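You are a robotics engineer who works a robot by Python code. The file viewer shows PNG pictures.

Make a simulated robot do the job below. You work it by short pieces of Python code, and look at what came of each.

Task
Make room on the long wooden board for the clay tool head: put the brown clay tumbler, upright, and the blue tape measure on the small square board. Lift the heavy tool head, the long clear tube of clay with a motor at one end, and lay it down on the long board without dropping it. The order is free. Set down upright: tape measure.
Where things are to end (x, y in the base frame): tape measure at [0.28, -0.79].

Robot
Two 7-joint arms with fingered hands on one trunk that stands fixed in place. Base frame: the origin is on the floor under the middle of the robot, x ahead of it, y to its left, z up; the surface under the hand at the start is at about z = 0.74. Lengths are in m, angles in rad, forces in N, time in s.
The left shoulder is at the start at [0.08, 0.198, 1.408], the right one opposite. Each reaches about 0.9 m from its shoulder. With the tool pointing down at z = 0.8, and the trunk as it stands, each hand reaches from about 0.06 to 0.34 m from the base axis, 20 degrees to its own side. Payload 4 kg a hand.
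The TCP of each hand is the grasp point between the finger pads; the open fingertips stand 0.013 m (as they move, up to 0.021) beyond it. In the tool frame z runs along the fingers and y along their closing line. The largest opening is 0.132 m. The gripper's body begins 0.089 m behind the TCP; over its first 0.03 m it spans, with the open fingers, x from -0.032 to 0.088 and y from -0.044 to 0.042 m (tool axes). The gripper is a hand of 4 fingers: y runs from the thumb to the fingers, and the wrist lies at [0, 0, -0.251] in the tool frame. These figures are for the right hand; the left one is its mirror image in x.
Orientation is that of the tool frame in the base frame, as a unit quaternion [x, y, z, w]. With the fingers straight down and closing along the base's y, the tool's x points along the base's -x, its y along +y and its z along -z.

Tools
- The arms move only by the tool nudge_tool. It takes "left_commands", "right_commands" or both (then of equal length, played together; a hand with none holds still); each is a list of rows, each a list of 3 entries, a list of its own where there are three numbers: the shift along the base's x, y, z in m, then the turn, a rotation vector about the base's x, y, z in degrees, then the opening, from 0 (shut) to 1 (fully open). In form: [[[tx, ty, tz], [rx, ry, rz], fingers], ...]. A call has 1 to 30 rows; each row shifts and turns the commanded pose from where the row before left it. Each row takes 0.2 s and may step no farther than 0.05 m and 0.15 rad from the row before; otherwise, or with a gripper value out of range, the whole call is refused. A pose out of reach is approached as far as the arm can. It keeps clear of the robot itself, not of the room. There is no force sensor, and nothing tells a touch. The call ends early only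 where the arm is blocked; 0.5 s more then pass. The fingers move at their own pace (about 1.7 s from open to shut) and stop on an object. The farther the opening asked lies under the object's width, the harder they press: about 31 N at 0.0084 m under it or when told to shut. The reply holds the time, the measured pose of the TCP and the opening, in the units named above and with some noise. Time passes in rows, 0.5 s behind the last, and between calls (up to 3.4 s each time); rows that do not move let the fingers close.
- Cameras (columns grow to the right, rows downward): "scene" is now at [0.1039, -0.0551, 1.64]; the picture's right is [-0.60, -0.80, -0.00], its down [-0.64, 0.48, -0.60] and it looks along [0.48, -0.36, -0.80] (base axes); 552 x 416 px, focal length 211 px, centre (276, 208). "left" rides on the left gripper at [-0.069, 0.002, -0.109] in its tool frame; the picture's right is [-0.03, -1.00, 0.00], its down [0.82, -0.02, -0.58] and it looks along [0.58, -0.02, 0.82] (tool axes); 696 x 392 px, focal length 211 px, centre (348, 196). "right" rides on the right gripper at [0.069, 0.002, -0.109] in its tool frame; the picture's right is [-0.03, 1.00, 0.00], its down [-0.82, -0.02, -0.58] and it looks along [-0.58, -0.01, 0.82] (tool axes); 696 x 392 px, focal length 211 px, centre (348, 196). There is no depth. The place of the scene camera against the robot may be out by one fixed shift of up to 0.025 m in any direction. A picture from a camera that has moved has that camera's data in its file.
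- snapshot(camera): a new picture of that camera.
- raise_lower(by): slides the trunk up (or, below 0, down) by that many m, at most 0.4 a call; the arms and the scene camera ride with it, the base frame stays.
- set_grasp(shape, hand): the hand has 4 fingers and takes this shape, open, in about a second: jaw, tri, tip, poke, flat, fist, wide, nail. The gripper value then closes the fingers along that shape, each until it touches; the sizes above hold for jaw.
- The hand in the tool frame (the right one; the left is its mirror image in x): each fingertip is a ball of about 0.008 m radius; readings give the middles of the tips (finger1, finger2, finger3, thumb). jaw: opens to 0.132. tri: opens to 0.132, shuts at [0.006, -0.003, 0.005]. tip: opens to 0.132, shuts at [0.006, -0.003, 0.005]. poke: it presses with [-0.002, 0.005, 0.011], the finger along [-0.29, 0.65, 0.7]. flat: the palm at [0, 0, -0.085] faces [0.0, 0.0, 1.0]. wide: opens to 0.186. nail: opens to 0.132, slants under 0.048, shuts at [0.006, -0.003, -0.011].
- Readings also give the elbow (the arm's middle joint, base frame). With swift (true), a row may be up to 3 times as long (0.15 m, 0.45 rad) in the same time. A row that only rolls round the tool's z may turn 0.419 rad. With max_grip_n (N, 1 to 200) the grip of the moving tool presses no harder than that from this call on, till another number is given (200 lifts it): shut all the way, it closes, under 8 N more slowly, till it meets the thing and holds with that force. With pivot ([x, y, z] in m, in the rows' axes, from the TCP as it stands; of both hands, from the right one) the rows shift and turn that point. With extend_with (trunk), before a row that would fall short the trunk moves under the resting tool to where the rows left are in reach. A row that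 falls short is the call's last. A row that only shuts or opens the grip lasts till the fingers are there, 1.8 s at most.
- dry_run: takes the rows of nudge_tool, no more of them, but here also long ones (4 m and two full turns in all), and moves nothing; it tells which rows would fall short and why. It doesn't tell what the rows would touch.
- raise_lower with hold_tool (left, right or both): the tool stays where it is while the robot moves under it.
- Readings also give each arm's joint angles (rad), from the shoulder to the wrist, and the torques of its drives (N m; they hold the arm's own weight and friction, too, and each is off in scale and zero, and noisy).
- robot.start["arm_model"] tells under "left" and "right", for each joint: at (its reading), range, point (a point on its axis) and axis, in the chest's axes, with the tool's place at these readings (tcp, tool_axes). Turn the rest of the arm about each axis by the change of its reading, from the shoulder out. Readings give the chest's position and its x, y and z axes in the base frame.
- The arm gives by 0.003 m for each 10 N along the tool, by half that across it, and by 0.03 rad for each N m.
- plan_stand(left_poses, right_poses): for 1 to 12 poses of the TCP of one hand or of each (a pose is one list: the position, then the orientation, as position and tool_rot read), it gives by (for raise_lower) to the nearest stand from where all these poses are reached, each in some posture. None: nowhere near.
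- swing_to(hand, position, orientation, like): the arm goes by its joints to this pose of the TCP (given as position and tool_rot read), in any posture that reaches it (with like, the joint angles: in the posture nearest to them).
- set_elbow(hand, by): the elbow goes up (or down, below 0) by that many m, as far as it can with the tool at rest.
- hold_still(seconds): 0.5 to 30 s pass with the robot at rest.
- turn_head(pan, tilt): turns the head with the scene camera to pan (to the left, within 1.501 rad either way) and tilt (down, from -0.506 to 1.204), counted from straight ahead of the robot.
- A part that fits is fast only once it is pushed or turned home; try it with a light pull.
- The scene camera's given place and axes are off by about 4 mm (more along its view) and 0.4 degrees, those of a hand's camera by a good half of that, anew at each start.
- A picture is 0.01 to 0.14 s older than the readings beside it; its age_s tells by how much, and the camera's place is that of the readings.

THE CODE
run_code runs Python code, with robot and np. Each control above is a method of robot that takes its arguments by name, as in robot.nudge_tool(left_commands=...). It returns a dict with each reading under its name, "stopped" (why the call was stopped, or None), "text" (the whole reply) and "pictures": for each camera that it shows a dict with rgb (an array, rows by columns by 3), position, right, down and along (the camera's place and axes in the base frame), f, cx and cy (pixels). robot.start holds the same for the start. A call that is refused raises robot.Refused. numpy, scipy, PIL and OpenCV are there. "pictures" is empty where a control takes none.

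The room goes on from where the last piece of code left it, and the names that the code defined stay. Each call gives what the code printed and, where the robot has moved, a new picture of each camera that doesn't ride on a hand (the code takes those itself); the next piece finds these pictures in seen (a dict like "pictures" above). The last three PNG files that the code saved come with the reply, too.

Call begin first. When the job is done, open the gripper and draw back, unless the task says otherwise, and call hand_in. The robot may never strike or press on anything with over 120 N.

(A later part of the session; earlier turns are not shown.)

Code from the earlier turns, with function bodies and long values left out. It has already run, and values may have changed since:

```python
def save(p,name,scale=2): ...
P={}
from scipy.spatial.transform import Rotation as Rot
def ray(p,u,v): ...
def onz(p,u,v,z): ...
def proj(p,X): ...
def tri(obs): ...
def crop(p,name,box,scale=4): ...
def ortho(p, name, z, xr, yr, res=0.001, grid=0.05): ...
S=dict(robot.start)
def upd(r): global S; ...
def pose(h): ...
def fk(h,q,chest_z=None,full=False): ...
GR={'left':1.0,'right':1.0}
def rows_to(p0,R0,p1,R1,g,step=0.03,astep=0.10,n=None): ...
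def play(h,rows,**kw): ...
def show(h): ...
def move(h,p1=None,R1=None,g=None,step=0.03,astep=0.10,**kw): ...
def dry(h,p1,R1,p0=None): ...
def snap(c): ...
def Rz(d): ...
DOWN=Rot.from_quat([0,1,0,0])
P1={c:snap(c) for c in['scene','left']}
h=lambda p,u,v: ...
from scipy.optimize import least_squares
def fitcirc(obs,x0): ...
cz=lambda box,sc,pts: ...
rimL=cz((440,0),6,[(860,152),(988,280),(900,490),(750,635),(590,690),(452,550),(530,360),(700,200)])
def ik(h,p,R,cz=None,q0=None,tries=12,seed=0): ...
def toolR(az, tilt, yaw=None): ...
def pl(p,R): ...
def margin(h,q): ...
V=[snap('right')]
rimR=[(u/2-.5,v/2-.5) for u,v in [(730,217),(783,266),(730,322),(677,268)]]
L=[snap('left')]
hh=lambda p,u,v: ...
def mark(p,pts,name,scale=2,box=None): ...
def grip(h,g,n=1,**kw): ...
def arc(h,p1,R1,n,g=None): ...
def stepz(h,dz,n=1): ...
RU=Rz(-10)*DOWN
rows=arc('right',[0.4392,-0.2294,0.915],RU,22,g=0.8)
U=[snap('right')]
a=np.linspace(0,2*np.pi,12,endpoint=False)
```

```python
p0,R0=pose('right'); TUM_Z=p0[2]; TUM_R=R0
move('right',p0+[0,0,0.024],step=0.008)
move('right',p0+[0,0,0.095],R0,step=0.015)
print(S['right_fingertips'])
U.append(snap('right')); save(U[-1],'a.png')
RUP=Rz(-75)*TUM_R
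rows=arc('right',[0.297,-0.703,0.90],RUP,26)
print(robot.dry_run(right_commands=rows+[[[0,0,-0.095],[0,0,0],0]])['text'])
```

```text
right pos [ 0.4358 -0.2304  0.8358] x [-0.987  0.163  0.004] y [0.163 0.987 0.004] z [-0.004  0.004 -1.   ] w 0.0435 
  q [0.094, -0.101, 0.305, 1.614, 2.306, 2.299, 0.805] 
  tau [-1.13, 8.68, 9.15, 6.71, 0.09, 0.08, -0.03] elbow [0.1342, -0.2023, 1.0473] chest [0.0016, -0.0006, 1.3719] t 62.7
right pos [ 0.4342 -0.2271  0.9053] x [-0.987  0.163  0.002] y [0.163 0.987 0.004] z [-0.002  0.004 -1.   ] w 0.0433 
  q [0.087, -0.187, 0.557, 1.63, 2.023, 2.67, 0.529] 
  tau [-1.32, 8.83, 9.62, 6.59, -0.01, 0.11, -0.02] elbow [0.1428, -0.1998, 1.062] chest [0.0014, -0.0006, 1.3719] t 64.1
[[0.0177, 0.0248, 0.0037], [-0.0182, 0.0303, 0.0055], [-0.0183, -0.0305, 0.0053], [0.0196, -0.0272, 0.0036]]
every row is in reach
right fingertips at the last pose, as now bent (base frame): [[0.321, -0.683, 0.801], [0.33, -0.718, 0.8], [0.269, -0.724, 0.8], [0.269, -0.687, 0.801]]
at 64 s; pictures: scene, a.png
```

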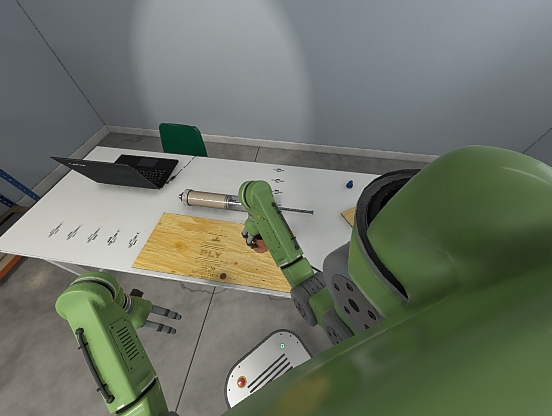

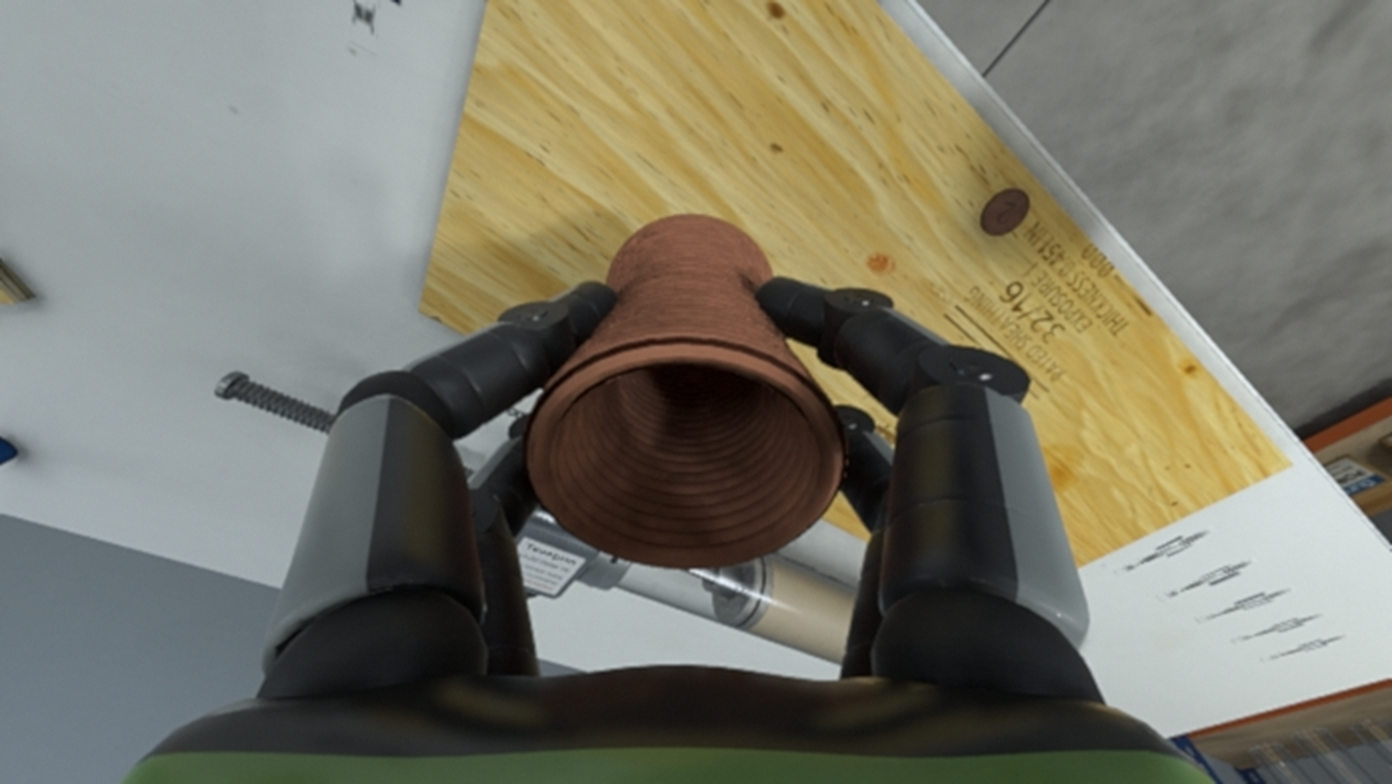

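```python
play('right',rows); show('right')
U.append(snap('right')); 
a=np.linspace(0,2*np.pi,12,endpoint=False)
mark(U[-1],np.r_[np.c_[0.297+0.035*np.cos(a),-0.706+0.035*np.sin(a),np.full(12,0.752)],[[0.217,-0.638,.752],[0.183,-0.816,.752],[0.357,-0.848,.752],[0.390,-0.672,.752]]],'a.png')
```

```text
right pos [ 0.2981 -0.704   0.9013] x [-0.097  0.995  0.004] y [0.995 0.097 0.002] z [ 0.001  0.004 -1.   ] w 0.043 
  q [1.166, 0.639, 0.115, 0.983, 2.395, 2.157, 1.127] 
  tau [-1.32, 17.43, 11.63, 6.58, 0.03, 0.1, -0.06] elbow [0.1752, -0.4181, 1.1384] chest [0.0017, -0.0026, 1.3707] t 70.4
at 70 s; pictures: scene, a.png
```

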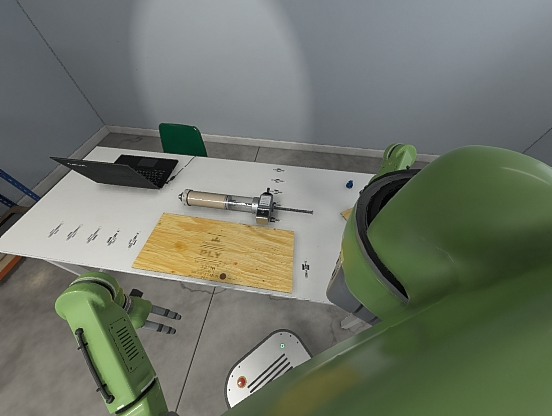

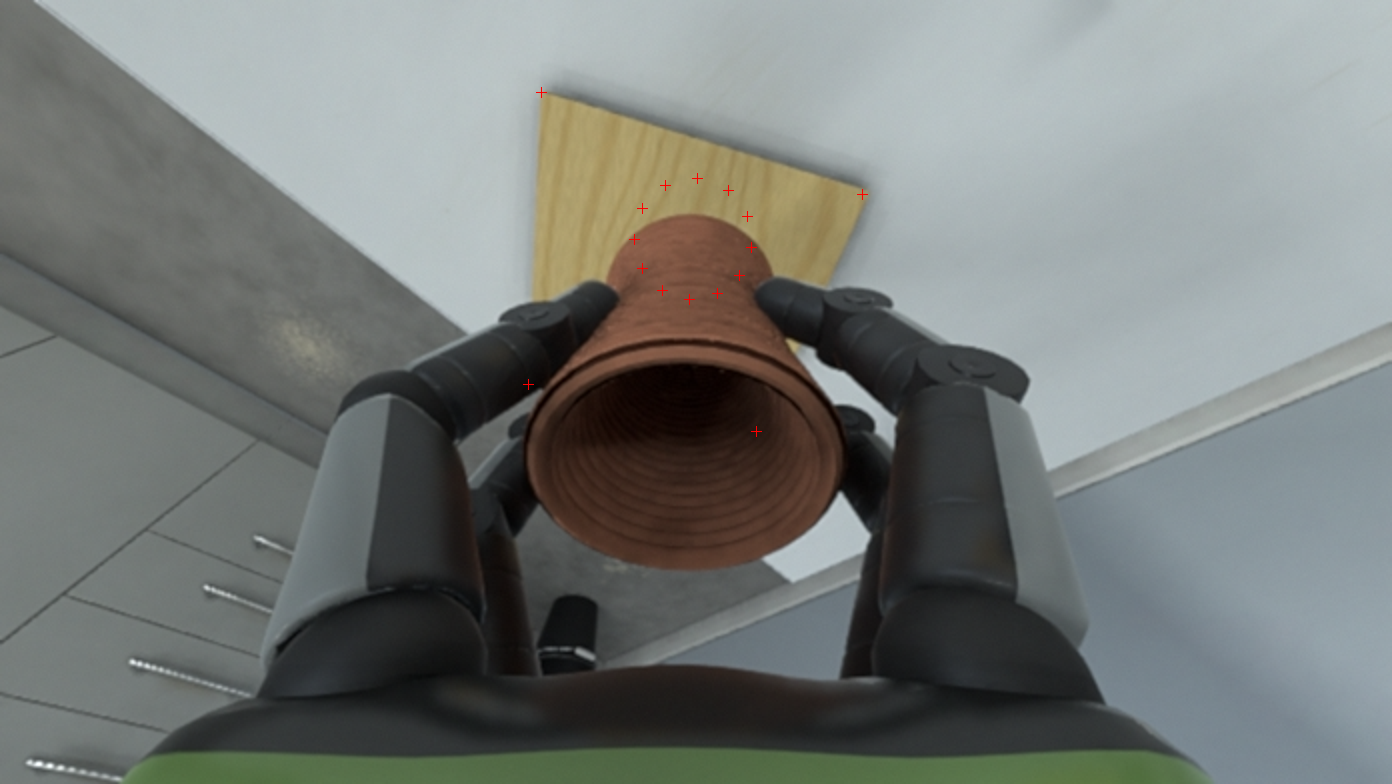

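```python
move('right',[0.298,-0.701,0.85],RUP,step=0.012)
move('right',[0.298,-0.701,0.819],RUP,step=0.008)
t0=S['right_joint torques'][1]
for i in range(9):
    stepz('right',-0.0015)
    if S['right_joint torques'][1]<t0-1.7: break
U.append(snap('right')); save(U[-1],'a.png')
```

```text
right pos [ 0.2981 -0.6996  0.8496] x [-0.096  0.995  0.006] y [0.995 0.096 0.003] z [ 0.003  0.006 -1.   ] w 0.043 
  q [1.164, 0.684, 0.009, 0.885, 2.524, 1.923, 1.258] 
  tau [-0.95, 17.18, 11.67, 7.01, 0.02, 0.12, -0.08] elbow [0.1744, -0.4181, 1.1352] chest [0.0018, -0.0027, 1.3707] t 71.9
right pos [ 0.2984 -0.7011  0.8178] x [-0.097  0.995  0.004] y [0.995 0.097 0.002] z [ 0.001  0.004 -1.   ] w 0.043 
  q [1.166, 0.749, -0.065, 0.771, 2.604, 1.754, 1.337] 
  tau [-0.7, 17.67, 11.59, 6.84, 0.03, 0.13, -0.1] elbow [0.1773, -0.4243, 1.1413] chest [0.0019, -0.0027, 1.3706] t 73.2
[ 0.3001 -0.7014  0.8164] [-0.66, 17.47, 11.35, 6.82, 0.05, 0.14, -0.07] 0.043 [ 0.006  0.    -1.   ]
[ 0.2986 -0.701   0.814 ] [-0.62, 17.92, 11.78, 7.1, 0.03, 0.11, -0.09] 0.043 [ 0.006  0.    -1.   ]
[ 0.298  -0.7012  0.8134] [-0.99, 17.43, 11.54, 6.69, 0.06, 0.17, -0.05] 0.043 [ 0.004  0.002 -1.   ]
[ 0.2992 -0.7007  0.8105] [-0.91, 17.26, 11.34, 6.96, 0.03, 0.14, -0.09] 0.043 [ 0.006  0.003 -1.   ]
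[ 0.2982 -0.7002  0.8102] [-0.88, 17.33, 10.79, 6.23, 0.0, 0.01, -0.03] 0.043 [ 0.003  0.003 -1.   ]
[ 0.2991 -0.7021  0.8103] [-1.39, 16.13, 9.3, 5.2, 0.22, 0.03, -0.06] 0.042 [ 0.004  0.002 -1.   ]
[ 0.299  -0.7023  0.8101] [-0.98, 15.16, 8.91, 4.88, -0.02, 0.0, -0.09] 0.042 [ 0.004  0.002 -1.   ]
at 78 s; pictures: scene, a.png
```

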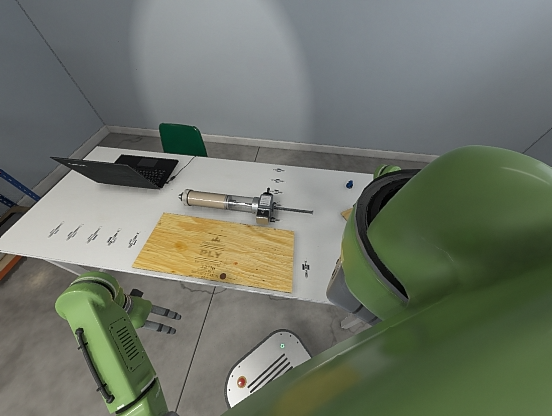

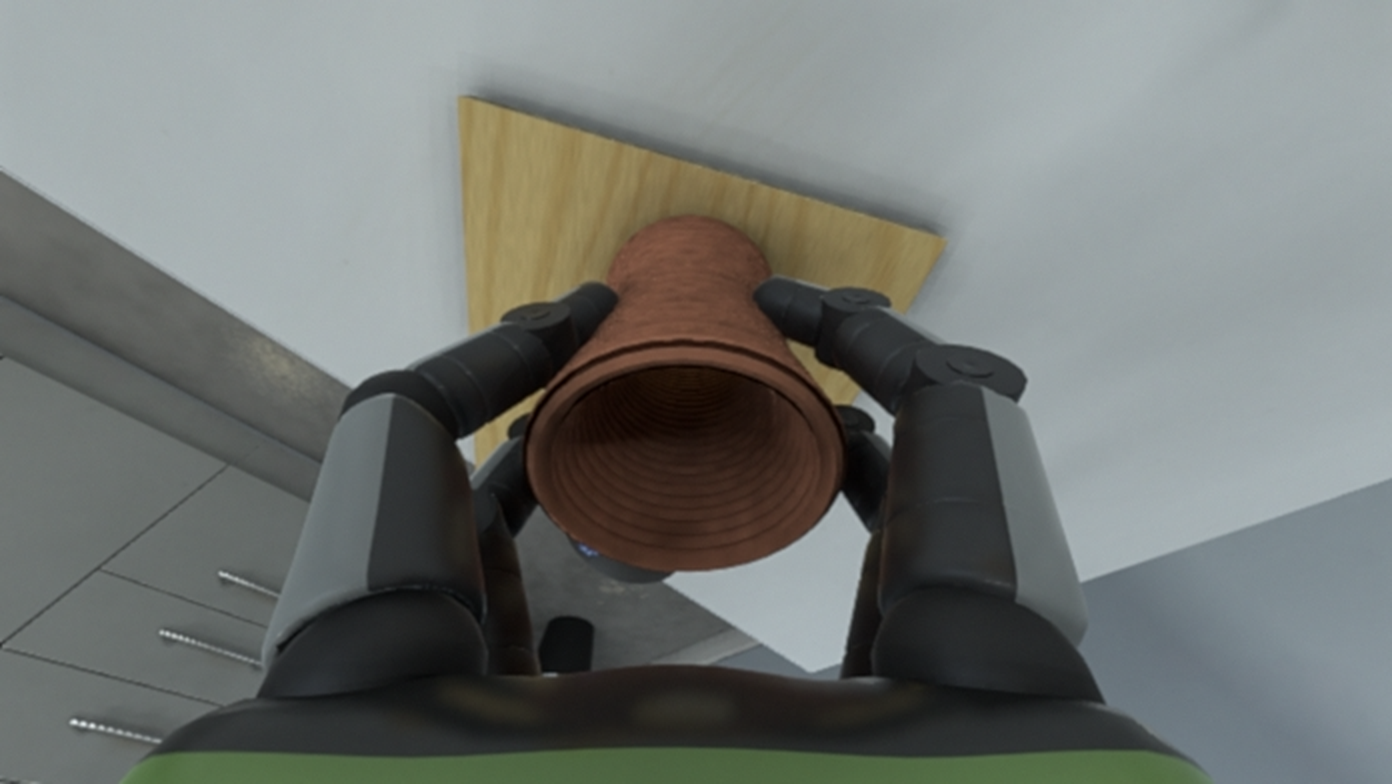

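```python
stepz('right',0.002)
play('right',[[[0,0,0],[0,0,0],g] for g in (0.28,0.32,0.36,0.42,0.5,0.58,0.66,0.72,0.72)]); GR['right']=0.72; show('right'); print(S['right_fingertips'])
U.append(snap('right')); save(U[-1],'a.png')
p0,R0=pose('right')
move('right',p0+[0,0,0.12],step=0.015)
U.append(snap('right')); save(U[-1],'b.png')
```

```text
[ 0.299  -0.7017  0.8103] [-1.32, 16.55, 10.52, 5.68, 0.1, 0.2, -0.03] 0.042 [ 0.006  0.    -1.   ]
right pos [ 0.2974 -0.7019  0.8104] x [-0.097  0.995  0.003] y [0.995 0.097 0.003] z [ 0.003  0.003 -1.   ] w 0.0916 
  q [1.164, 0.771, -0.086, 0.731, 2.628, 1.702, 1.361] 
  tau [-1.02, 17.15, 10.64, 6.27, 0.12, 0.05, -0.03] elbow [0.1794, -0.4267, 1.142] chest [0.0029, -0.0018, 1.3715] t 82.6
[[0.0182, 0.0555, 0.0051], [-0.0185, 0.0555, 0.0049], [-0.0179, -0.0548, 0.0061], [0.0189, -0.0545, 0.0047]]
right pos [ 0.2974 -0.6997  0.9309] x [-0.097  0.995  0.003] y [0.995 0.097 0.003] z [ 0.003  0.003 -1.   ] w 0.0917 
  q [1.164, 0.606, 0.199, 1.012, 2.311, 2.29, 1.045] 
  tau [-0.75, 16.61, 11.65, 6.02, 0.02, 0.14, -0.07] elbow [0.1753, -0.4218, 1.1409] chest [0.0028, -0.0016, 1.3715] t 84.7
at 85 s; pictures: scene, a.png, b.png
```

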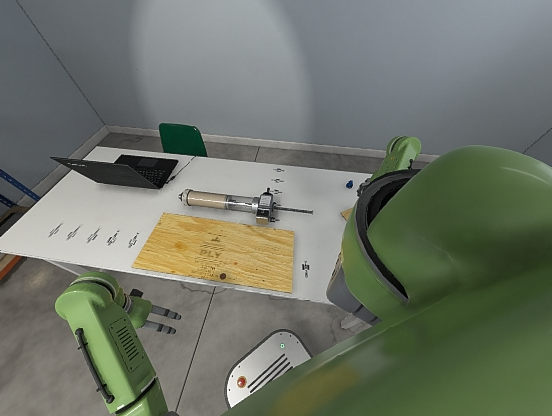

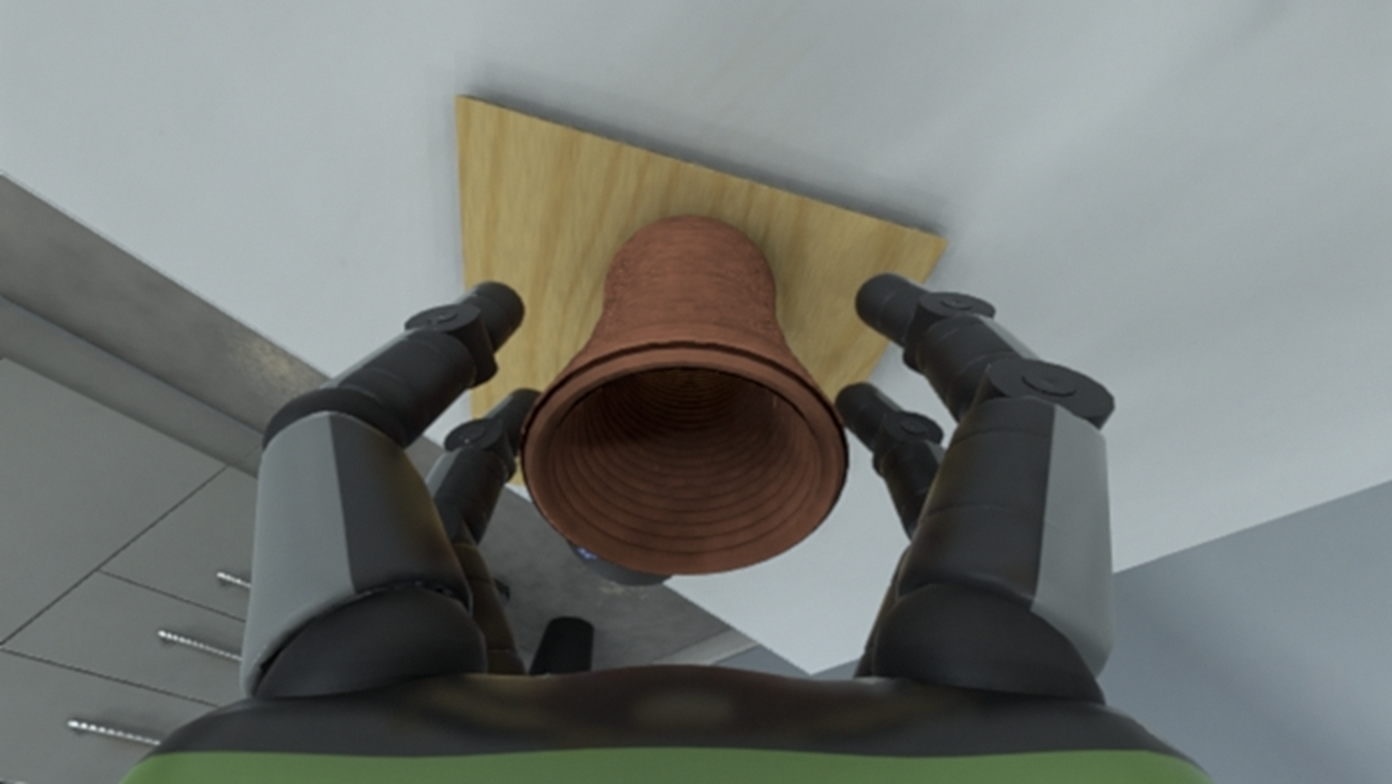

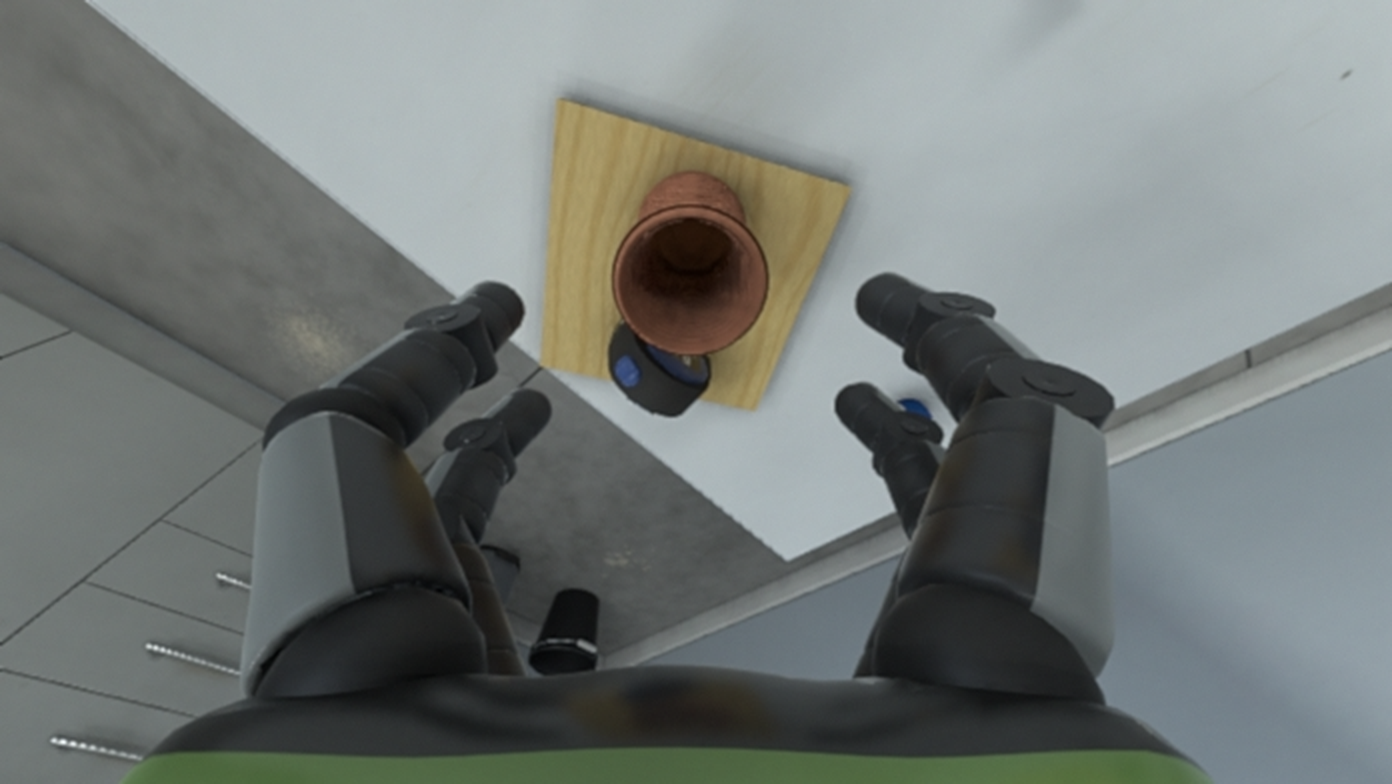

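```python
p0,R0=pose('right')
move('right',p0+[0.02,0.05,0.05],toolR(-70,5),g=1.0,max_grip_n=200)
rows=arc('right',[0.58,-0.40,1.02],toolR(10,8,44),20)
print(robot.dry_run(right_commands=rows)['text'])
play('right',rows); show('right')
T=[snap('right')]; save(T[-1],'a.png')
move('right',[0.66,-0.27,1.0],toolR(-10,12,-46))
T.append(snap('right')); save(T[-1],'b.png')
```

```text
right pos [ 0.3186 -0.6513  0.9789] x [-0.339  0.937 -0.085] y [0.94  0.34  0.004] z [ 0.032 -0.079 -0.996] w 0.131 
  q [1.084, 0.328, 0.48, 1.243, 2.091, 2.573, 0.665] 
  tau [-1.34, 14.46, 11.38, 6.2, 0.01, 0.04, -0.05] elbow [0.1758, -0.375, 1.125] chest [0.003, -0.002, 1.3715] t 85.9
every row is in reach
right fingertips at the last pose, as now bent (base frame): [[0.516, -0.359, 1.008], [0.542, -0.334, 1.012], [0.644, -0.44, 1.023], [0.618, -0.466, 1.019]]
right pos [ 0.5797 -0.401   1.0203] x [-0.712 -0.692 -0.121] y [-0.689  0.721 -0.074] z [ 0.138  0.03  -0.99 ] w 0.131 
  q [0.426, 0.349, 0.693, 1.016, 2.232, 2.52, -0.583] 
  tau [-0.86, 15.37, 11.58, 6.03, 0.16, -0.03, -0.04] elbow [0.2824, -0.2907, 1.1577] chest [0.0033, -0.002, 1.3716] t 91.0
right pos [ 0.6602 -0.2672  0.9999] x [-0.679  0.715 -0.167] y [0.707 0.698 0.112] z [ 0.196 -0.042 -0.98 ] w 0.131 
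  q [0.113, 0.571, 0.272, 1.185, 2.283, 2.3, 1.412] 
  tau [-0.55, 15.88, 11.74, 6.6, 0.15, -0.16, -0.04] elbow [0.3168, -0.2265, 1.1452] chest [0.0034, -0.0004, 1.3722] t 94.8
at 95 s; pictures: scene, a.png, b.png
```

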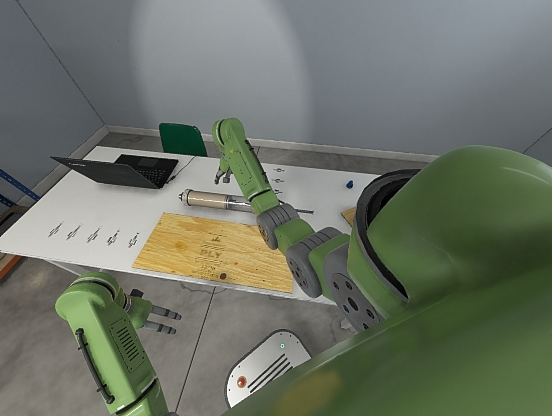

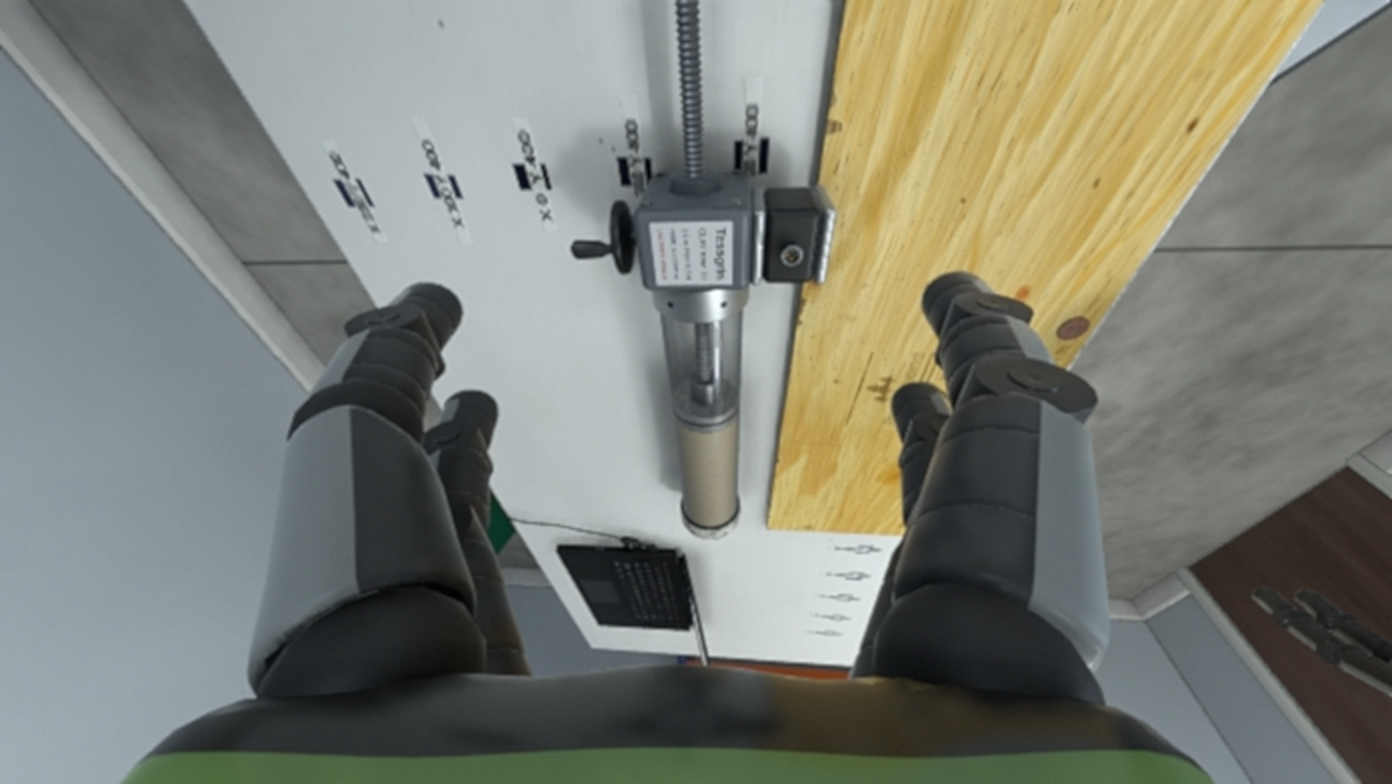

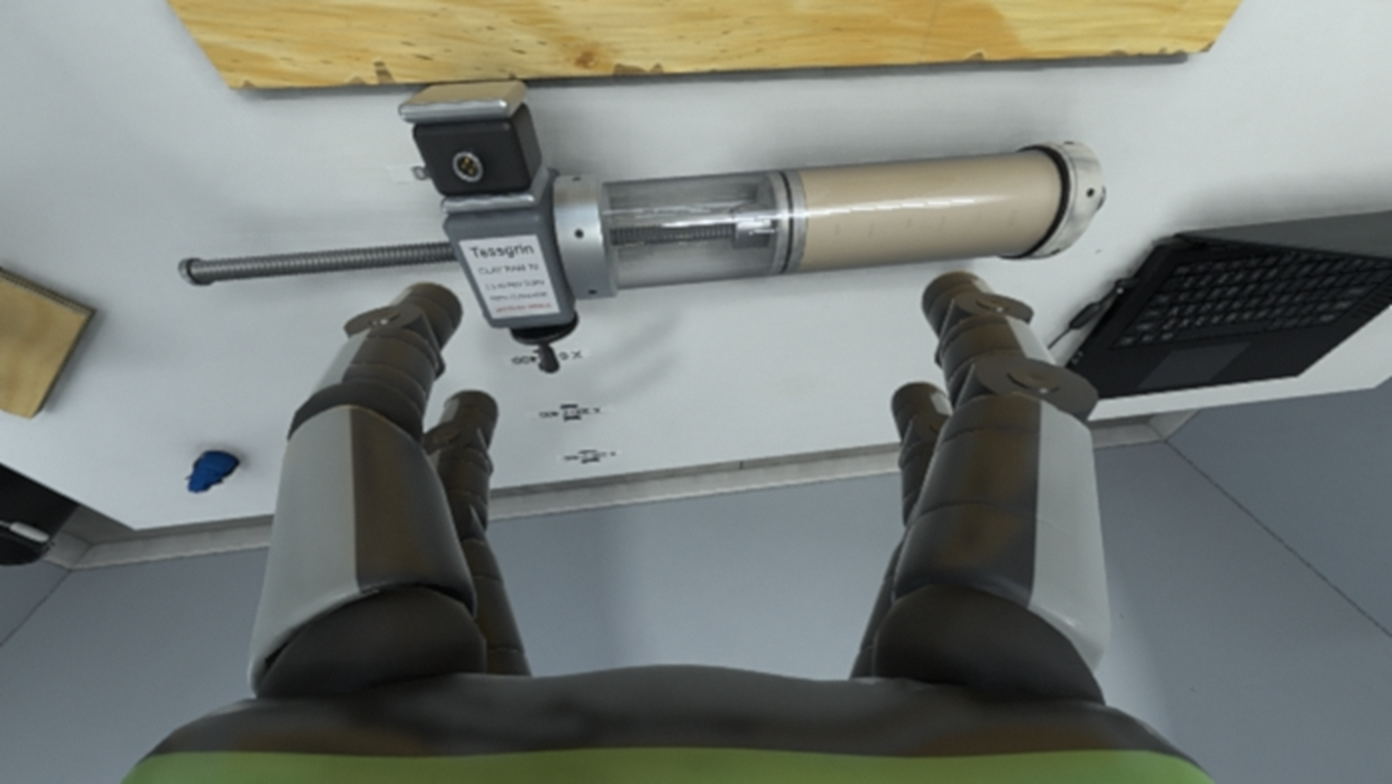

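```python
f2=lambda pts:[(u/2-.5,v/2-.5) for u,v in pts]
obs=[(T[1],f2([(610,181),(800,170),(1030,150),(620,290),(800,273),(1020,255)])),
     (T[0],f2([(661,320),(677,425),(683,500),(745,320),(740,425),(738,500)])),
     (P1['left'],cz((240,180),6,[(600,672),(900,670),(600,840),(900,843)])),
     (V[0],f2([(530,452),(606,528),(665,595),(586,412),(648,485),(708,555)]))]
def axis(x):
    az,el=x[2],x[3]
    d=np.array([np.cos(az)*np.cos(el),np.sin(az)*np.cos(el),np.sin(el)])
    c=np.array([0.74,-0.27,x[1]])+x[0]*np.array([np.sin(az),-np.cos(az),0])
    return c,d
def f(x):
    c,d=axis(x); r=[]
    for p,pts in obs:
        for u,v in pts:
            o,e=ray(p,u,v); n=np.cross(d,e); n/=np.linalg.norm(n); r.append(abs((o-c)@n)-x[4])
    return r
s=least_squares(f,[0,0.785,0.77,0,0.037]); print(s.x,np.degrees(s.x[2:4]),np.round(s.fun,4))
C0,D0=axis(s.x); RAD=s.x[4]; print(C0,D0)
N0=np.array([D0[1],-D0[0],0]);N0/=np.linalg.norm(N0)  # away from robot
def loc(X): X=np.array(X)-C0; return np.array([X@D0,X@N0,X[2]+C0[2]]).round(4)
def onaxis(p,u,v):
    o,e=ray(p,u/2-.5,v/2-.5); A=np.c_[D0,-e]; t=np.linalg.lstsq(A,o-C0,rcond=None)[0]; return round(t[0],4)
print('rod end',onaxis(T[1],184,271),onaxis(V[0],289,130))
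print('nozzle',onaxis(P1['left'],834,616))
print('clay start',onaxis(P1['left'],664,612),'clay end',onaxis(P1['left'],790,614))
for nm,a,b in [('plug',(792,256),(467,165)),('label c1',(733,221),(458,240)),('label c2',(651,222),(495,317)),('label c3',(655,286),(558,314)),('label c4',(733,285),(537,235)),('hole',(724,305),(579,233)),('knob',(574,250),(549,370)),('motor top a',(832,212),(400,108)),('motor top b',(823,281),(507,103))]:
    X,e=tri([hh(T[0],*a),hh(T[1],*b)]); print(nm,X,loc(X),e)
for nm,X in [('BR far',[0.4469,-0.4171,.752]),('BR near',[0.2406,-0.2344,.752]),('BL far',onz(*hh(V[0],773,582),.752)),('BL far',onz(*hh(T[0],768,528),.752)),('BL near',onz(*hh(U[0],1313,462),.752)),('coin',[0.4583,-0.0487,.752])]: print(nm,X,loc(X))
ortho(T[1],'a.png',0.785,(0.4,1.05),(-0.62,0.05),0.0007,0.05)
```

```text
[-0.0048  0.7852  0.7789 -0.0118  0.0372] [44.629  -0.6755] [ 0.0025  0.0007  0.0029 -0.0021 -0.0025 -0.0008  0.002  -0.0018  0.0014
  0.0005 -0.0005  0.0005  0.0006  0.0023 -0.0016 -0.0006 -0.0004 -0.0006
  0.0064 -0.0051 -0.0034 -0.0006]
[ 0.7366 -0.2666  0.7852] [ 0.7116  0.7025 -0.0118]
rod end -0.3865 -0.3868
nozzle 0.2942
clay start 0.0416 clay end 0.2286
plug [ 0.5754 -0.3297  0.8338] [-0.1596 -0.0683  0.8338] [array([ 1. , -0.5]), array([1.1, 1.4])]
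label c1 [ 0.5881 -0.3755  0.8296] [-0.1827 -0.0269  0.8296] [array([ 0.9, -0.5]), array([0.8, 0.9])]
label c2 [ 0.6287 -0.4155  0.8275] [-0.1819  0.0301  0.8275] [array([ 0.4, -0.3]), array([0.3, 0.4])]
label c3 [ 0.6611 -0.3842  0.8321] [-0.1369  0.0306  0.8321] [array([ 1. , -0.8]), array([0.8, 1.2])]
label c4 [ 0.6214 -0.3423  0.8305] [-0.1357 -0.0271  0.8305] [array([ 0.5, -0.3]), array([0.4, 0.6])]
hole [ 0.6427 -0.3304  0.8186] [-0.112  -0.0206  0.8186] [array([ 0.8, -0.5]), array([0.7, 1. ])]
knob [ 0.6864 -0.4438  0.8207] [-0.1606  0.0908  0.8207] [array([ 1.1, -0.9]), array([0.7, 1. ])]
motor top a [ 0.5397 -0.33    0.8231] [-0.1851 -0.0932  0.8231] [array([ 1.2, -0.6]), array([1.6, 1.7])]
motor top b [ 0.576  -0.2932  0.8216] [-0.1334 -0.0939  0.8216] [array([ 0.1, -0. ]), array([0.1, 0.1])]
BR far [0.4469, -0.4171, 0.752] [-0.3115 -0.0964  0.752 ]
BR near [0.2406, -0.2344, 0.752] [-0.33   -0.3714  0.752 ]
BL far [0.921  0.0369 0.752 ] [ 0.3448 -0.0865  0.752 ]
BL far [0.916  0.0353 0.752 ] [ 0.34   -0.0888  0.752 ]
BL near [0.7247 0.2454 0.752 ] [ 0.3515 -0.3727  0.752 ]
coin [0.4583, -0.0487, 0.752] [-0.0446 -0.3506  0.752 ]
at 95 s; pictures: a.png
```

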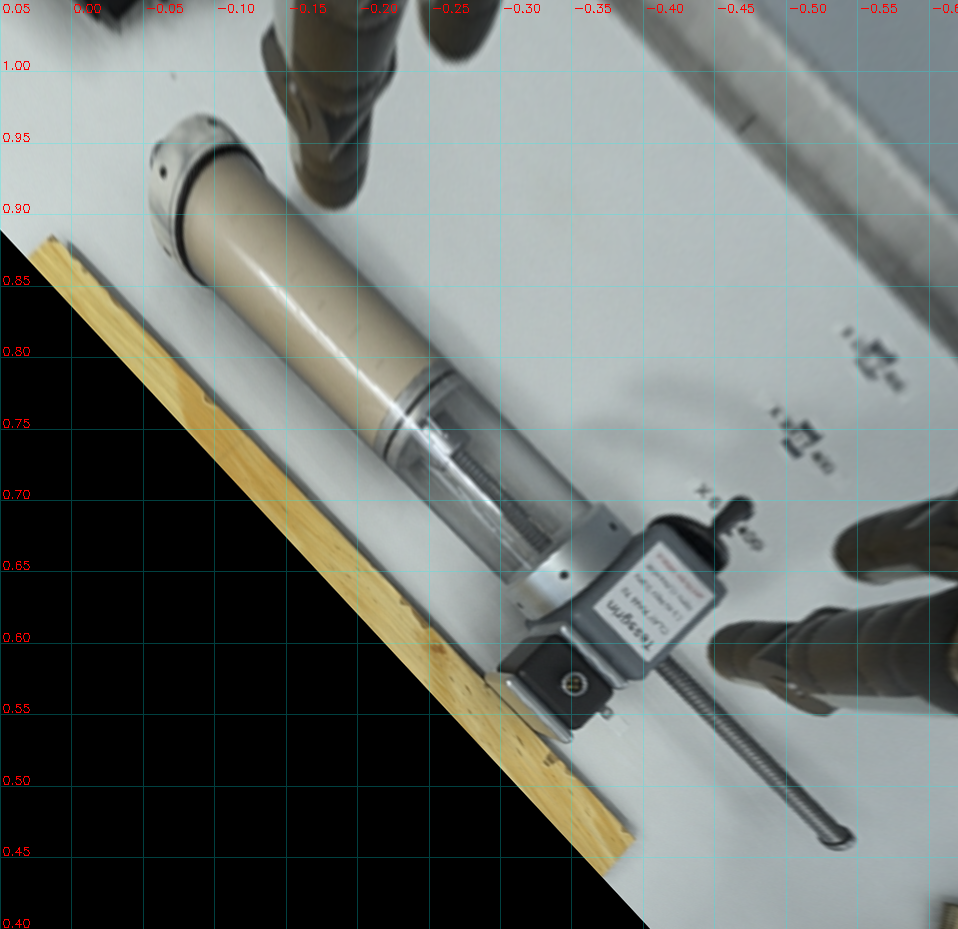

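```python
DH=np.array([D0[0],D0[1],0]);DH/=np.linalg.norm(DH); AZ=np.degrees(np.arctan2(DH[1],DH[0]))
def W_(s,n,z): return np.array([C0[0],C0[1],0])+s*DH+n*N0+[0,0,z]
def gpose(s,n,z,roll,d,pitch=0):
    R=Rot.from_rotvec(N0*np.radians(pitch))*toolR(AZ-90,roll,AZ)
    return W_(s,n,z)+d*R.as_matrix()[:,2],R
for czz in [1.25,1.2,1.15,1.1]:
  for roll in [6,9,12,15]:
    out=[]
    for nm,a in [('pre',(-0.03,0,0.90)),('pick',(-0.03,0,0.785)),('pick+',(0.02,0,0.785)),('up',(0.03,-0.22,0.86)),('place',(0.03,-0.22,0.797))]:
        p,R=gpose(*a,roll,0.018)
        e,q=ik('right',p,R,czz,tries=1,q0=[0.1,0.8,0.1,0.8,2.4,2.0,0])
        out.append('%s %.3f'%(nm,e))
        if nm=='pick': qq=q
    print(czz,roll,out,qq.round(2),q.round(2))
```

```text
1.25 6 ['pre 0.000', 'pick 0.013', 'pick+ 0.037', 'up 0.000', 'place 0.000'] [ 0.12  1.21 -0.21  0.33  2.66  1.44  0.28] [-0.24  0.49  0.21  1.1   2.3   2.16  0.26]
1.25 9 ['pre 0.000', 'pick 0.006', 'pick+ 0.031', 'up 0.000', 'place 0.000'] [ 0.11  1.2  -0.21  0.33  2.64  1.4   0.32] [-0.26  0.47  0.21  1.13  2.26  2.14  0.29]
1.25 12 ['pre 0.000', 'pick 0.000', 'pick+ 0.025', 'up 0.000', 'place 0.000'] [ 0.09  1.2  -0.21  0.33  2.61  1.37  0.36] [-0.28  0.45  0.2   1.17  2.23  2.12  0.31]
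1.25 15 ['pre 0.000', 'pick 0.000', 'pick+ 0.020', 'up 0.000', 'place 0.000'] [ 0.08  0.99 -0.09  0.56  2.53  1.5   0.31] [-0.3   0.43  0.21  1.19  2.2   2.09  0.34]
1.2 6 ['pre 0.000', 'pick 0.000', 'pick+ 0.025', 'up 0.000', 'place 0.000'] [ 0.12  1.28 -0.21  0.33  2.61  1.57  0.22] [-0.24  0.47  0.32  1.13  2.15  2.38  0.11]
1.2 9 ['pre 0.000', 'pick 0.000', 'pick+ 0.018', 'up 0.000', 'place 0.000'] [ 0.11  1.06 -0.06  0.56  2.52  1.72  0.17] [-0.26  0.45  0.32  1.17  2.12  2.35  0.13]
1.2 12 ['pre 0.000', 'pick 0.000', 'pick+ 0.012', 'up 0.000', 'place 0.000'] [ 0.09  0.96 -0.01  0.66  2.47  1.75  0.17] [-0.28  0.43  0.33  1.19  2.1   2.32  0.16]
1.2 15 ['pre 0.000', 'pick 0.000', 'pick+ 0.006', 'up 0.000', 'place 0.000'] [0.08 0.89 0.03 0.73 2.43 1.75 0.17] [-0.3   0.41  0.32  1.22  2.07  2.29  0.19]
1.15 6 ['pre 0.000', 'pick 0.000', 'pick+ 0.015', 'up 0.000', 'place 0.000'] [ 0.12  1.08 -0.    0.58  2.45  1.93  0.05] [-0.24  0.41  0.59  1.    2.04  2.53 -0.01]
1.15 9 ['pre 0.000', 'pick 0.000', 'pick+ 0.009', 'up 0.000', 'place 0.000'] [0.11 1.   0.05 0.67 2.41 1.95 0.04] [-0.26  0.42  0.52  1.1   1.98  2.54 -0.02]
1.15 12 ['pre 0.000', 'pick 0.000', 'pick+ 0.002', 'up 0.000', 'place 0.000'] [0.09 0.92 0.09 0.75 2.37 1.95 0.05] [-0.28  0.43  0.43  1.19  1.93  2.54 -0.02]
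1.15 15 ['pre 0.000', 'pick 0.000', 'pick+ 0.000', 'up 0.000', 'place 0.000'] [0.08 0.87 0.12 0.81 2.34 1.94 0.06] [-0.3   0.43  0.38  1.25  1.9   2.51 -0.  ]
1.1 6 ['pre 0.000', 'pick 0.000', 'pick+ 0.009', 'up 0.000', 'place 0.000'] [ 0.12  1.06  0.1   0.63  2.35  2.12 -0.07] [-0.24  0.37  0.87  0.8   1.96  2.63 -0.09]
1.1 9 ['pre 0.000', 'pick 0.000', 'pick+ 0.002', 'up 0.000', 'place 0.000'] [ 0.11  0.99  0.15  0.7   2.31  2.12 -0.07] [-0.26  0.36  0.83  0.87  1.91  2.62 -0.09]
1.1 12 ['pre 0.000', 'pick 0.000', 'pick+ 0.000', 'up 0.000', 'place 0.000'] [ 0.09  0.92  0.19  0.77  2.28  2.12 -0.06] [-0.28  0.36  0.77  0.97  1.85  2.63 -0.11]
1.1 15 ['pre 0.000', 'pick 0.000', 'pick+ 0.000', 'up 0.000', 'place 0.000'] [ 0.08  0.87  0.21  0.83  2.25  2.11 -0.05] [-0.3   0.35  0.72  1.04  1.8   2.62 -0.11]
at 95 s; pictures: none, as the robot has not moved
```

```python
show('left')
for p,az in [([0.55,0.27,0.90],-65),([0.52,0.22,0.90],-55),([0.58,0.30,0.90],-65),([0.60,0.30,0.92],-60)]:
    print(p,az,ik('left',np.array(p),toolR(az,75),1.14,tries=4))
r=dry('left',[0.58,0.30,1.13],toolR(-65,75))
```

```text
left pos [0.3996 0.1819 0.9157] x [ 0.702 -0.712 -0.001] y [-0.712 -0.702  0.003] z [-0.003 -0.001 -1.   ] w 0.1319 
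  q [-0.047, -0.321, 0.614, 1.749, 1.908, 2.794, -0.407] 
  tau [0.85, 5.26, 10.47, 6.61, -0.08, -0.1, -0.06] elbow [0.1084, 0.1957, 1.0621] chest [0.0034, -0.0004, 1.3722] t 94.8
[0.55, 0.27, 0.9] -65 (np.float64(0.10828768040840464), array([ 0.596 ,  0.442 , -0.2118,  2.0691, -2.5068,  2.1128, -2.982 ]))
[0.52, 0.22, 0.9] -55 (np.float64(0.05584552048126157), array([ 0.5643,  0.2754, -0.2117,  2.2502, -2.5426,  2.0303, -2.982 ]))
[0.58, 0.3, 0.9] -65 (np.float64(0.11997119432367863), array([ 0.6091,  0.5157, -0.2118,  1.9562, -2.5037,  2.0768, -2.982 ]))
[0.6, 0.3, 0.92] -60 (np.float64(0.09388437662873801), array([ 0.6038,  0.5583, -0.2118,  1.9208, -2.5124,  2.0336, -2.982 ]))
left hand would fall short: row 9, 10, 11, 12, 13, 14, 19, 20 (row 9: joint 4, 6 at its end (1 is at the shoulder); short by 0.012 m and 0.105 rad; another posture of the arm reaches the last pose; with extend_with the robot looks for a place from which the rows are in reach)
left fingertips at the last pose, as now bent (base frame): [[0.651, 0.323, 1.146], [0.647, 0.332, 1.111], [0.513, 0.269, 1.112], [0.517, 0.261, 1.147]]
at 95 s; pictures: scene
```

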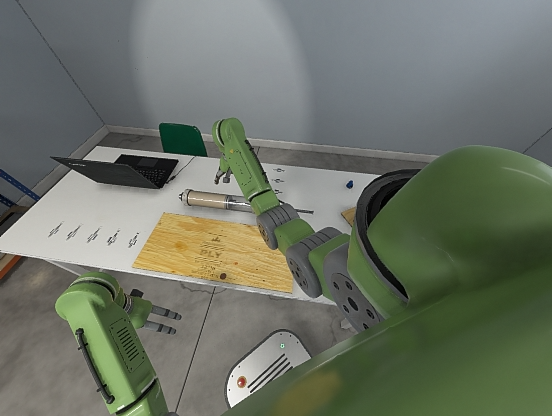

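```python
for p in ([0.50,0.16,0.80],[0.55,0.18,0.82],[0.52,0.16,0.86],[0.58,0.2,0.85]):
  for az,tilt in [(-45,25),(-45,40),(-45,60),(-35,50),(-35,70)]:
    e,q=ik('left',np.array(p),toolR(az,tilt),1.14,tries=1)
    print(p,az,tilt,round(e,3),q.round(2),loc(p))
```

```text
[0.5, 0.16, 0.8] -45 25 0.016 [ 0.07 -0.72  1.64  1.05  2.78  2.   -2.98] [ 0.1311 -0.4698  0.8   ]
[0.5, 0.16, 0.8] -45 40 0.031 [ 0.15 -0.12  0.34  2.09  2.84  2.23 -2.98] [ 0.1311 -0.4698  0.8   ]
[0.5, 0.16, 0.8] -45 60 0.1 [ 0.17  0.18 -0.21  2.49  2.84  2.32 -2.98] [ 0.1311 -0.4698  0.8   ]
[0.5, 0.16, 0.8] -35 50 0.043 [ 0.16  0.12 -0.21  2.48  2.84  2.19 -2.85] [ 0.1311 -0.4698  0.8   ]
[0.5, 0.16, 0.8] -35 70 0.124 [-0.19 -0.22 -0.14  2.55  2.84  1.34 -2.17] [ 0.1311 -0.4698  0.8   ]
[0.55, 0.18, 0.82] -45 25 0.025 [ 0.1  -0.46  1.64  0.78  2.79  2.   -2.98] [ 0.1805 -0.4489  0.82  ]
[0.55, 0.18, 0.82] -45 40 0.038 [ 0.17 -0.03  0.49  1.85  2.84  2.23 -2.98] [ 0.1805 -0.4489  0.82  ]
[0.55, 0.18, 0.82] -45 60 0.1 [ 0.2   0.32 -0.21  2.36  2.84  2.33 -2.98] [ 0.1805 -0.4489  0.82  ]
[0.55, 0.18, 0.82] -35 50 0.041 [ 0.21  0.29 -0.21  2.34  2.84  2.24 -2.9 ] [ 0.1805 -0.4489  0.82  ]
[0.55, 0.18, 0.82] -35 70 0.127 [ 0.04  0.15 -0.21  2.5   2.84  1.88 -2.54] [ 0.1805 -0.4489  0.82  ]
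[0.52, 0.16, 0.86] -45 25 0.03 [ 0.05 -0.57  1.64  1.04  2.69  2.17 -2.98] [ 0.1446 -0.4558  0.86  ]
[0.52, 0.16, 0.86] -45 40 0.03 [ 0.14 -0.37  1.05  1.63  2.84  2.23 -2.98] [ 0.1446 -0.4558  0.86  ]
[0.52, 0.16, 0.86] -45 60 0.078 [ 0.2   0.31 -0.21  2.5   2.84  2.44 -2.98] [ 0.1446 -0.4558  0.86  ]
[0.52, 0.16, 0.86] -35 50 0.02 [ 0.21  0.26 -0.21  2.49  2.84  2.34 -2.89] [ 0.1446 -0.4558  0.86  ]
[0.52, 0.16, 0.86] -35 70 0.106 [ 0.04  0.07 -0.05  2.55  2.84  2.   -2.57] [ 0.1446 -0.4558  0.86  ]
[0.58, 0.2, 0.85] -45 25 0.035 [ 0.12 -0.26  1.64  0.6   2.78  2.01 -2.98] [ 0.2155 -0.4421  0.85  ]
[0.58, 0.2, 0.85] -45 40 0.046 [ 0.19 -0.03  0.74  1.59  2.84  2.23 -2.98] [ 0.2155 -0.4421  0.85  ]
[0.58, 0.2, 0.85] -45 60 0.097 [ 0.23  0.44 -0.21  2.29  2.84  2.37 -2.98] [ 0.2155 -0.4421  0.85  ]
[0.58, 0.2, 0.85] -35 50 0.036 [ 0.26  0.42 -0.21  2.26  2.84  2.32 -2.95] [ 0.2155 -0.4421  0.85  ]
[0.58, 0.2, 0.85] -35 70 0.124 [ 0.14  0.32 -0.21  2.44  2.84  2.08 -2.68] [ 0.2155 -0.4421  0.85  ]
at 95 s; pictures: none, as the robot has not moved
```

```python
for p in ([0.46,0.16,0.80],[0.50,0.18,0.80],[0.52,0.20,0.84]):
  for az,tilt in [(-45,25),(-45,40),(-45,60),(-45,75)]:
    R=toolR(az,tilt,az+180)
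    e,q=ik('left',np.array(p),R,1.14,tries=1)
    print(p,az,tilt,round(e,3),q.round(2),loc(p),'cam',(np.array(p)+R.apply([-0.069,0,-0.109])).round(3))
```

```text
[0.46, 0.16, 0.8] -45 25 0.0 [ 0.12 -0.19  0.6   1.97  2.25  2.84 -0.38] [ 0.1026 -0.4979  0.8   ] cam [0.383 0.237 0.87 ]
[0.46, 0.16, 0.8] -45 40 0.0 [ 0.28  0.01 -0.04  2.38  2.84  2.43 -0.08] [ 0.1026 -0.4979  0.8   ] cam [0.373 0.247 0.839]
[0.46, 0.16, 0.8] -45 60 0.093 [ 0.39  0.15 -0.21  2.52  2.84  2.65 -0.2 ] [ 0.1026 -0.4979  0.8   ] cam [0.369 0.251 0.795]
[0.46, 0.16, 0.8] -45 75 0.16 [ 0.51  0.18 -0.21  2.52  2.84  2.84 -0.4 ] [ 0.1026 -0.4979  0.8   ] cam [0.373 0.247 0.762]
[0.5, 0.18, 0.8] -45 25 0.0 [ 0.16 -0.05  0.56  1.84  2.32  2.78 -0.37] [ 0.1451 -0.4841  0.8   ] cam [0.423 0.257 0.87 ]
[0.5, 0.18, 0.8] -45 40 0.002 [ 0.3   0.22 -0.21  2.33  2.84  2.44 -0.11] [ 0.1451 -0.4841  0.8   ] cam [0.413 0.267 0.839]
[0.5, 0.18, 0.8] -45 60 0.097 [ 0.38  0.26 -0.21  2.4   2.84  2.62 -0.2 ] [ 0.1451 -0.4841  0.8   ] cam [0.409 0.271 0.795]
[0.5, 0.18, 0.8] -45 75 0.165 [ 0.52  0.28 -0.21  2.38  2.84  2.84 -0.43] [ 0.1451 -0.4841  0.8   ] cam [0.413 0.267 0.762]
[0.52, 0.2, 0.84] -45 25 0.0 [ 0.21 -0.11  0.9   1.55  2.27  2.84 -0.45] [ 0.173  -0.4843  0.84  ] cam [0.443 0.277 0.91 ]
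[0.52, 0.2, 0.84] -45 40 0.0 [ 0.34  0.03  0.41  1.95  2.8   2.54 -0.18] [ 0.173  -0.4843  0.84  ] cam [0.433 0.287 0.879]
[0.52, 0.2, 0.84] -45 60 0.083 [ 0.43  0.37 -0.21  2.35  2.84  2.71 -0.24] [ 0.173  -0.4843  0.84  ] cam [0.429 0.291 0.835]
[0.52, 0.2, 0.84] -45 75 0.153 [ 0.5   0.38 -0.21  2.37  2.84  2.84 -0.34] [ 0.173  -0.4843  0.84  ] cam [0.433 0.287 0.802]
at 95 s; pictures: none, as the robot has not moved
```

```python
RL=toolR(-42,36,138)
dry('left',[0.45,0.17,1.042],RL)
move('left',[0.45,0.17,1.042],RL)
p,R=gpose(-0.03,0,0.97,12,0.018)
dry('right',p,R)
move('right',p,R)
r=upd(robot.raise_lower(by=-0.12,hold_tool='right')); show('right'); show('left')
```

```text
every row is in reach
left fingertips at the last pose, as now bent (base frame): [[0.393, 0.123, 1.028], [0.414, 0.104, 1.049], [0.513, 0.214, 1.049], [0.491, 0.234, 1.028]]
left pos [0.4504 0.17   1.0423] x [ 0.599 -0.543  0.589] y [-0.671 -0.741 -0.001] z [ 0.437 -0.395 -0.808] w 0.1319 
  q [0.274, -0.264, 0.476, 2.147, 2.719, 2.496, -0.105] 
  tau [0.82, 5.02, 8.64, 5.63, 0.31, -0.17, -0.04] elbow [0.1076, 0.2055, 1.0563] chest [0.0027, -0.0006, 1.3755] t 96.7
every row is in reach
right fingertips at the last pose, as now bent (base frame): [[0.654, -0.253, 0.932], [0.68, -0.228, 0.933], [0.781, -0.332, 0.962], [0.755, -0.357, 0.962]]
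right pos [ 0.7184 -0.2915  0.9514] x [-0.71  -0.704  0.002] y [-0.69   0.695 -0.199] z [ 0.139 -0.143 -0.98 ] w 0.131 
  q [0.094, 0.929, 0.063, 0.67, 2.438, 1.82, 0.122] 
  tau [-1.37, 19.21, 12.28, 6.78, -0.16, -0.08, 0.01] elbow [0.3731, -0.226, 1.2083] chest [0.0035, -0.0, 1.3698] t 100.4
right pos [ 0.7176 -0.2909  0.9541] x [-0.713 -0.701 -0.   ] y [-0.686  0.698 -0.204] z [ 0.143 -0.145 -0.979] w 0.131 
  q [0.094, 0.942, 0.222, 0.778, 2.211, 2.231, -0.136] 
  tau [-0.9, 20.0, 12.28, 6.6, -0.11, -0.14, -0.1] elbow [0.3827, -0.2257, 1.1231] chest [0.0038, -0.0001, 1.2556] t 102.9
left pos [0.4488 0.1714 0.9239] x [ 0.602 -0.54   0.588] y [-0.668 -0.745 -0.001] z [ 0.439 -0.392 -0.809] w 0.1319 
  q [0.276, -0.239, 0.436, 2.169, 2.709, 2.513, -0.11] 
  tau [0.62, 4.7, 9.08, 5.55, 0.23, 0.03, -0.09] elbow [0.1078, 0.206, 0.9365] chest [0.0038, -0.0001, 1.2556] t 102.9
at 103 s; pictures: scene
```

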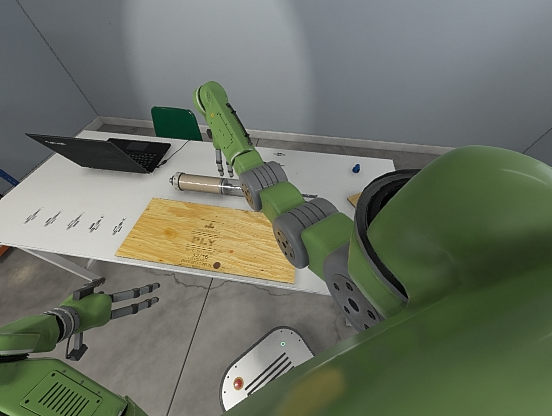

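```python
p,R=gpose(-0.03,0,0.90,12,0.018)
move('right',p,R,g=0.78)
r=upd(robot.raise_lower(by=-0.115,hold_tool='right')); show('right'); show('left')
T.append(snap('right')); L.append(snap('left'))
mark(T[-1],[W_(s,0,0.785) for s in(-0.097,-0.03,0.04,0.23)],'a.png')
mark(L[-1],[W_(s,0,0.785) for s in(-0.097,-0.03,0.04,0.23)],'b.png')
```

```text
right pos [ 0.7171 -0.2912  0.8797] x [-0.711 -0.703  0.003] y [-0.688  0.695 -0.207] z [ 0.143 -0.15  -0.978] w 0.1029 
  q [0.093, 0.922, 0.098, 0.773, 2.346, 1.997, 0.021] 
  tau [-1.29, 19.15, 12.18, 6.57, -0.15, -0.08, -0.06] elbow [0.3743, -0.2242, 1.0936] chest [0.0041, -0.0002, 1.2553] t 104.0
right pos [ 0.7183 -0.2912  0.8798] x [-0.711 -0.703  0.002] y [-0.688  0.695 -0.208] z [ 0.145 -0.149 -0.978] w 0.1005 
  q [0.093, 0.986, 0.251, 0.777, 2.128, 2.346, -0.222] 
  tau [-0.8, 20.43, 11.83, 6.24, -0.15, -0.11, -0.05] elbow [0.3894, -0.2228, 1.0296] chest [0.0041, -0.0007, 1.1418] t 107.1
left pos [0.4498 0.1714 0.8075] x [ 0.602 -0.54   0.588] y [-0.668 -0.745 -0.001] z [ 0.439 -0.392 -0.809] w 0.1319 
  q [0.274, -0.209, 0.375, 2.201, 2.71, 2.51, -0.108] 
  tau [0.41, 5.01, 8.96, 6.32, 0.24, -0.02, -0.13] elbow [0.1063, 0.2075, 0.8212] chest [0.0041, -0.0007, 1.1418] t 107.1
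at 107 s; pictures: scene, a.png, b.png
```

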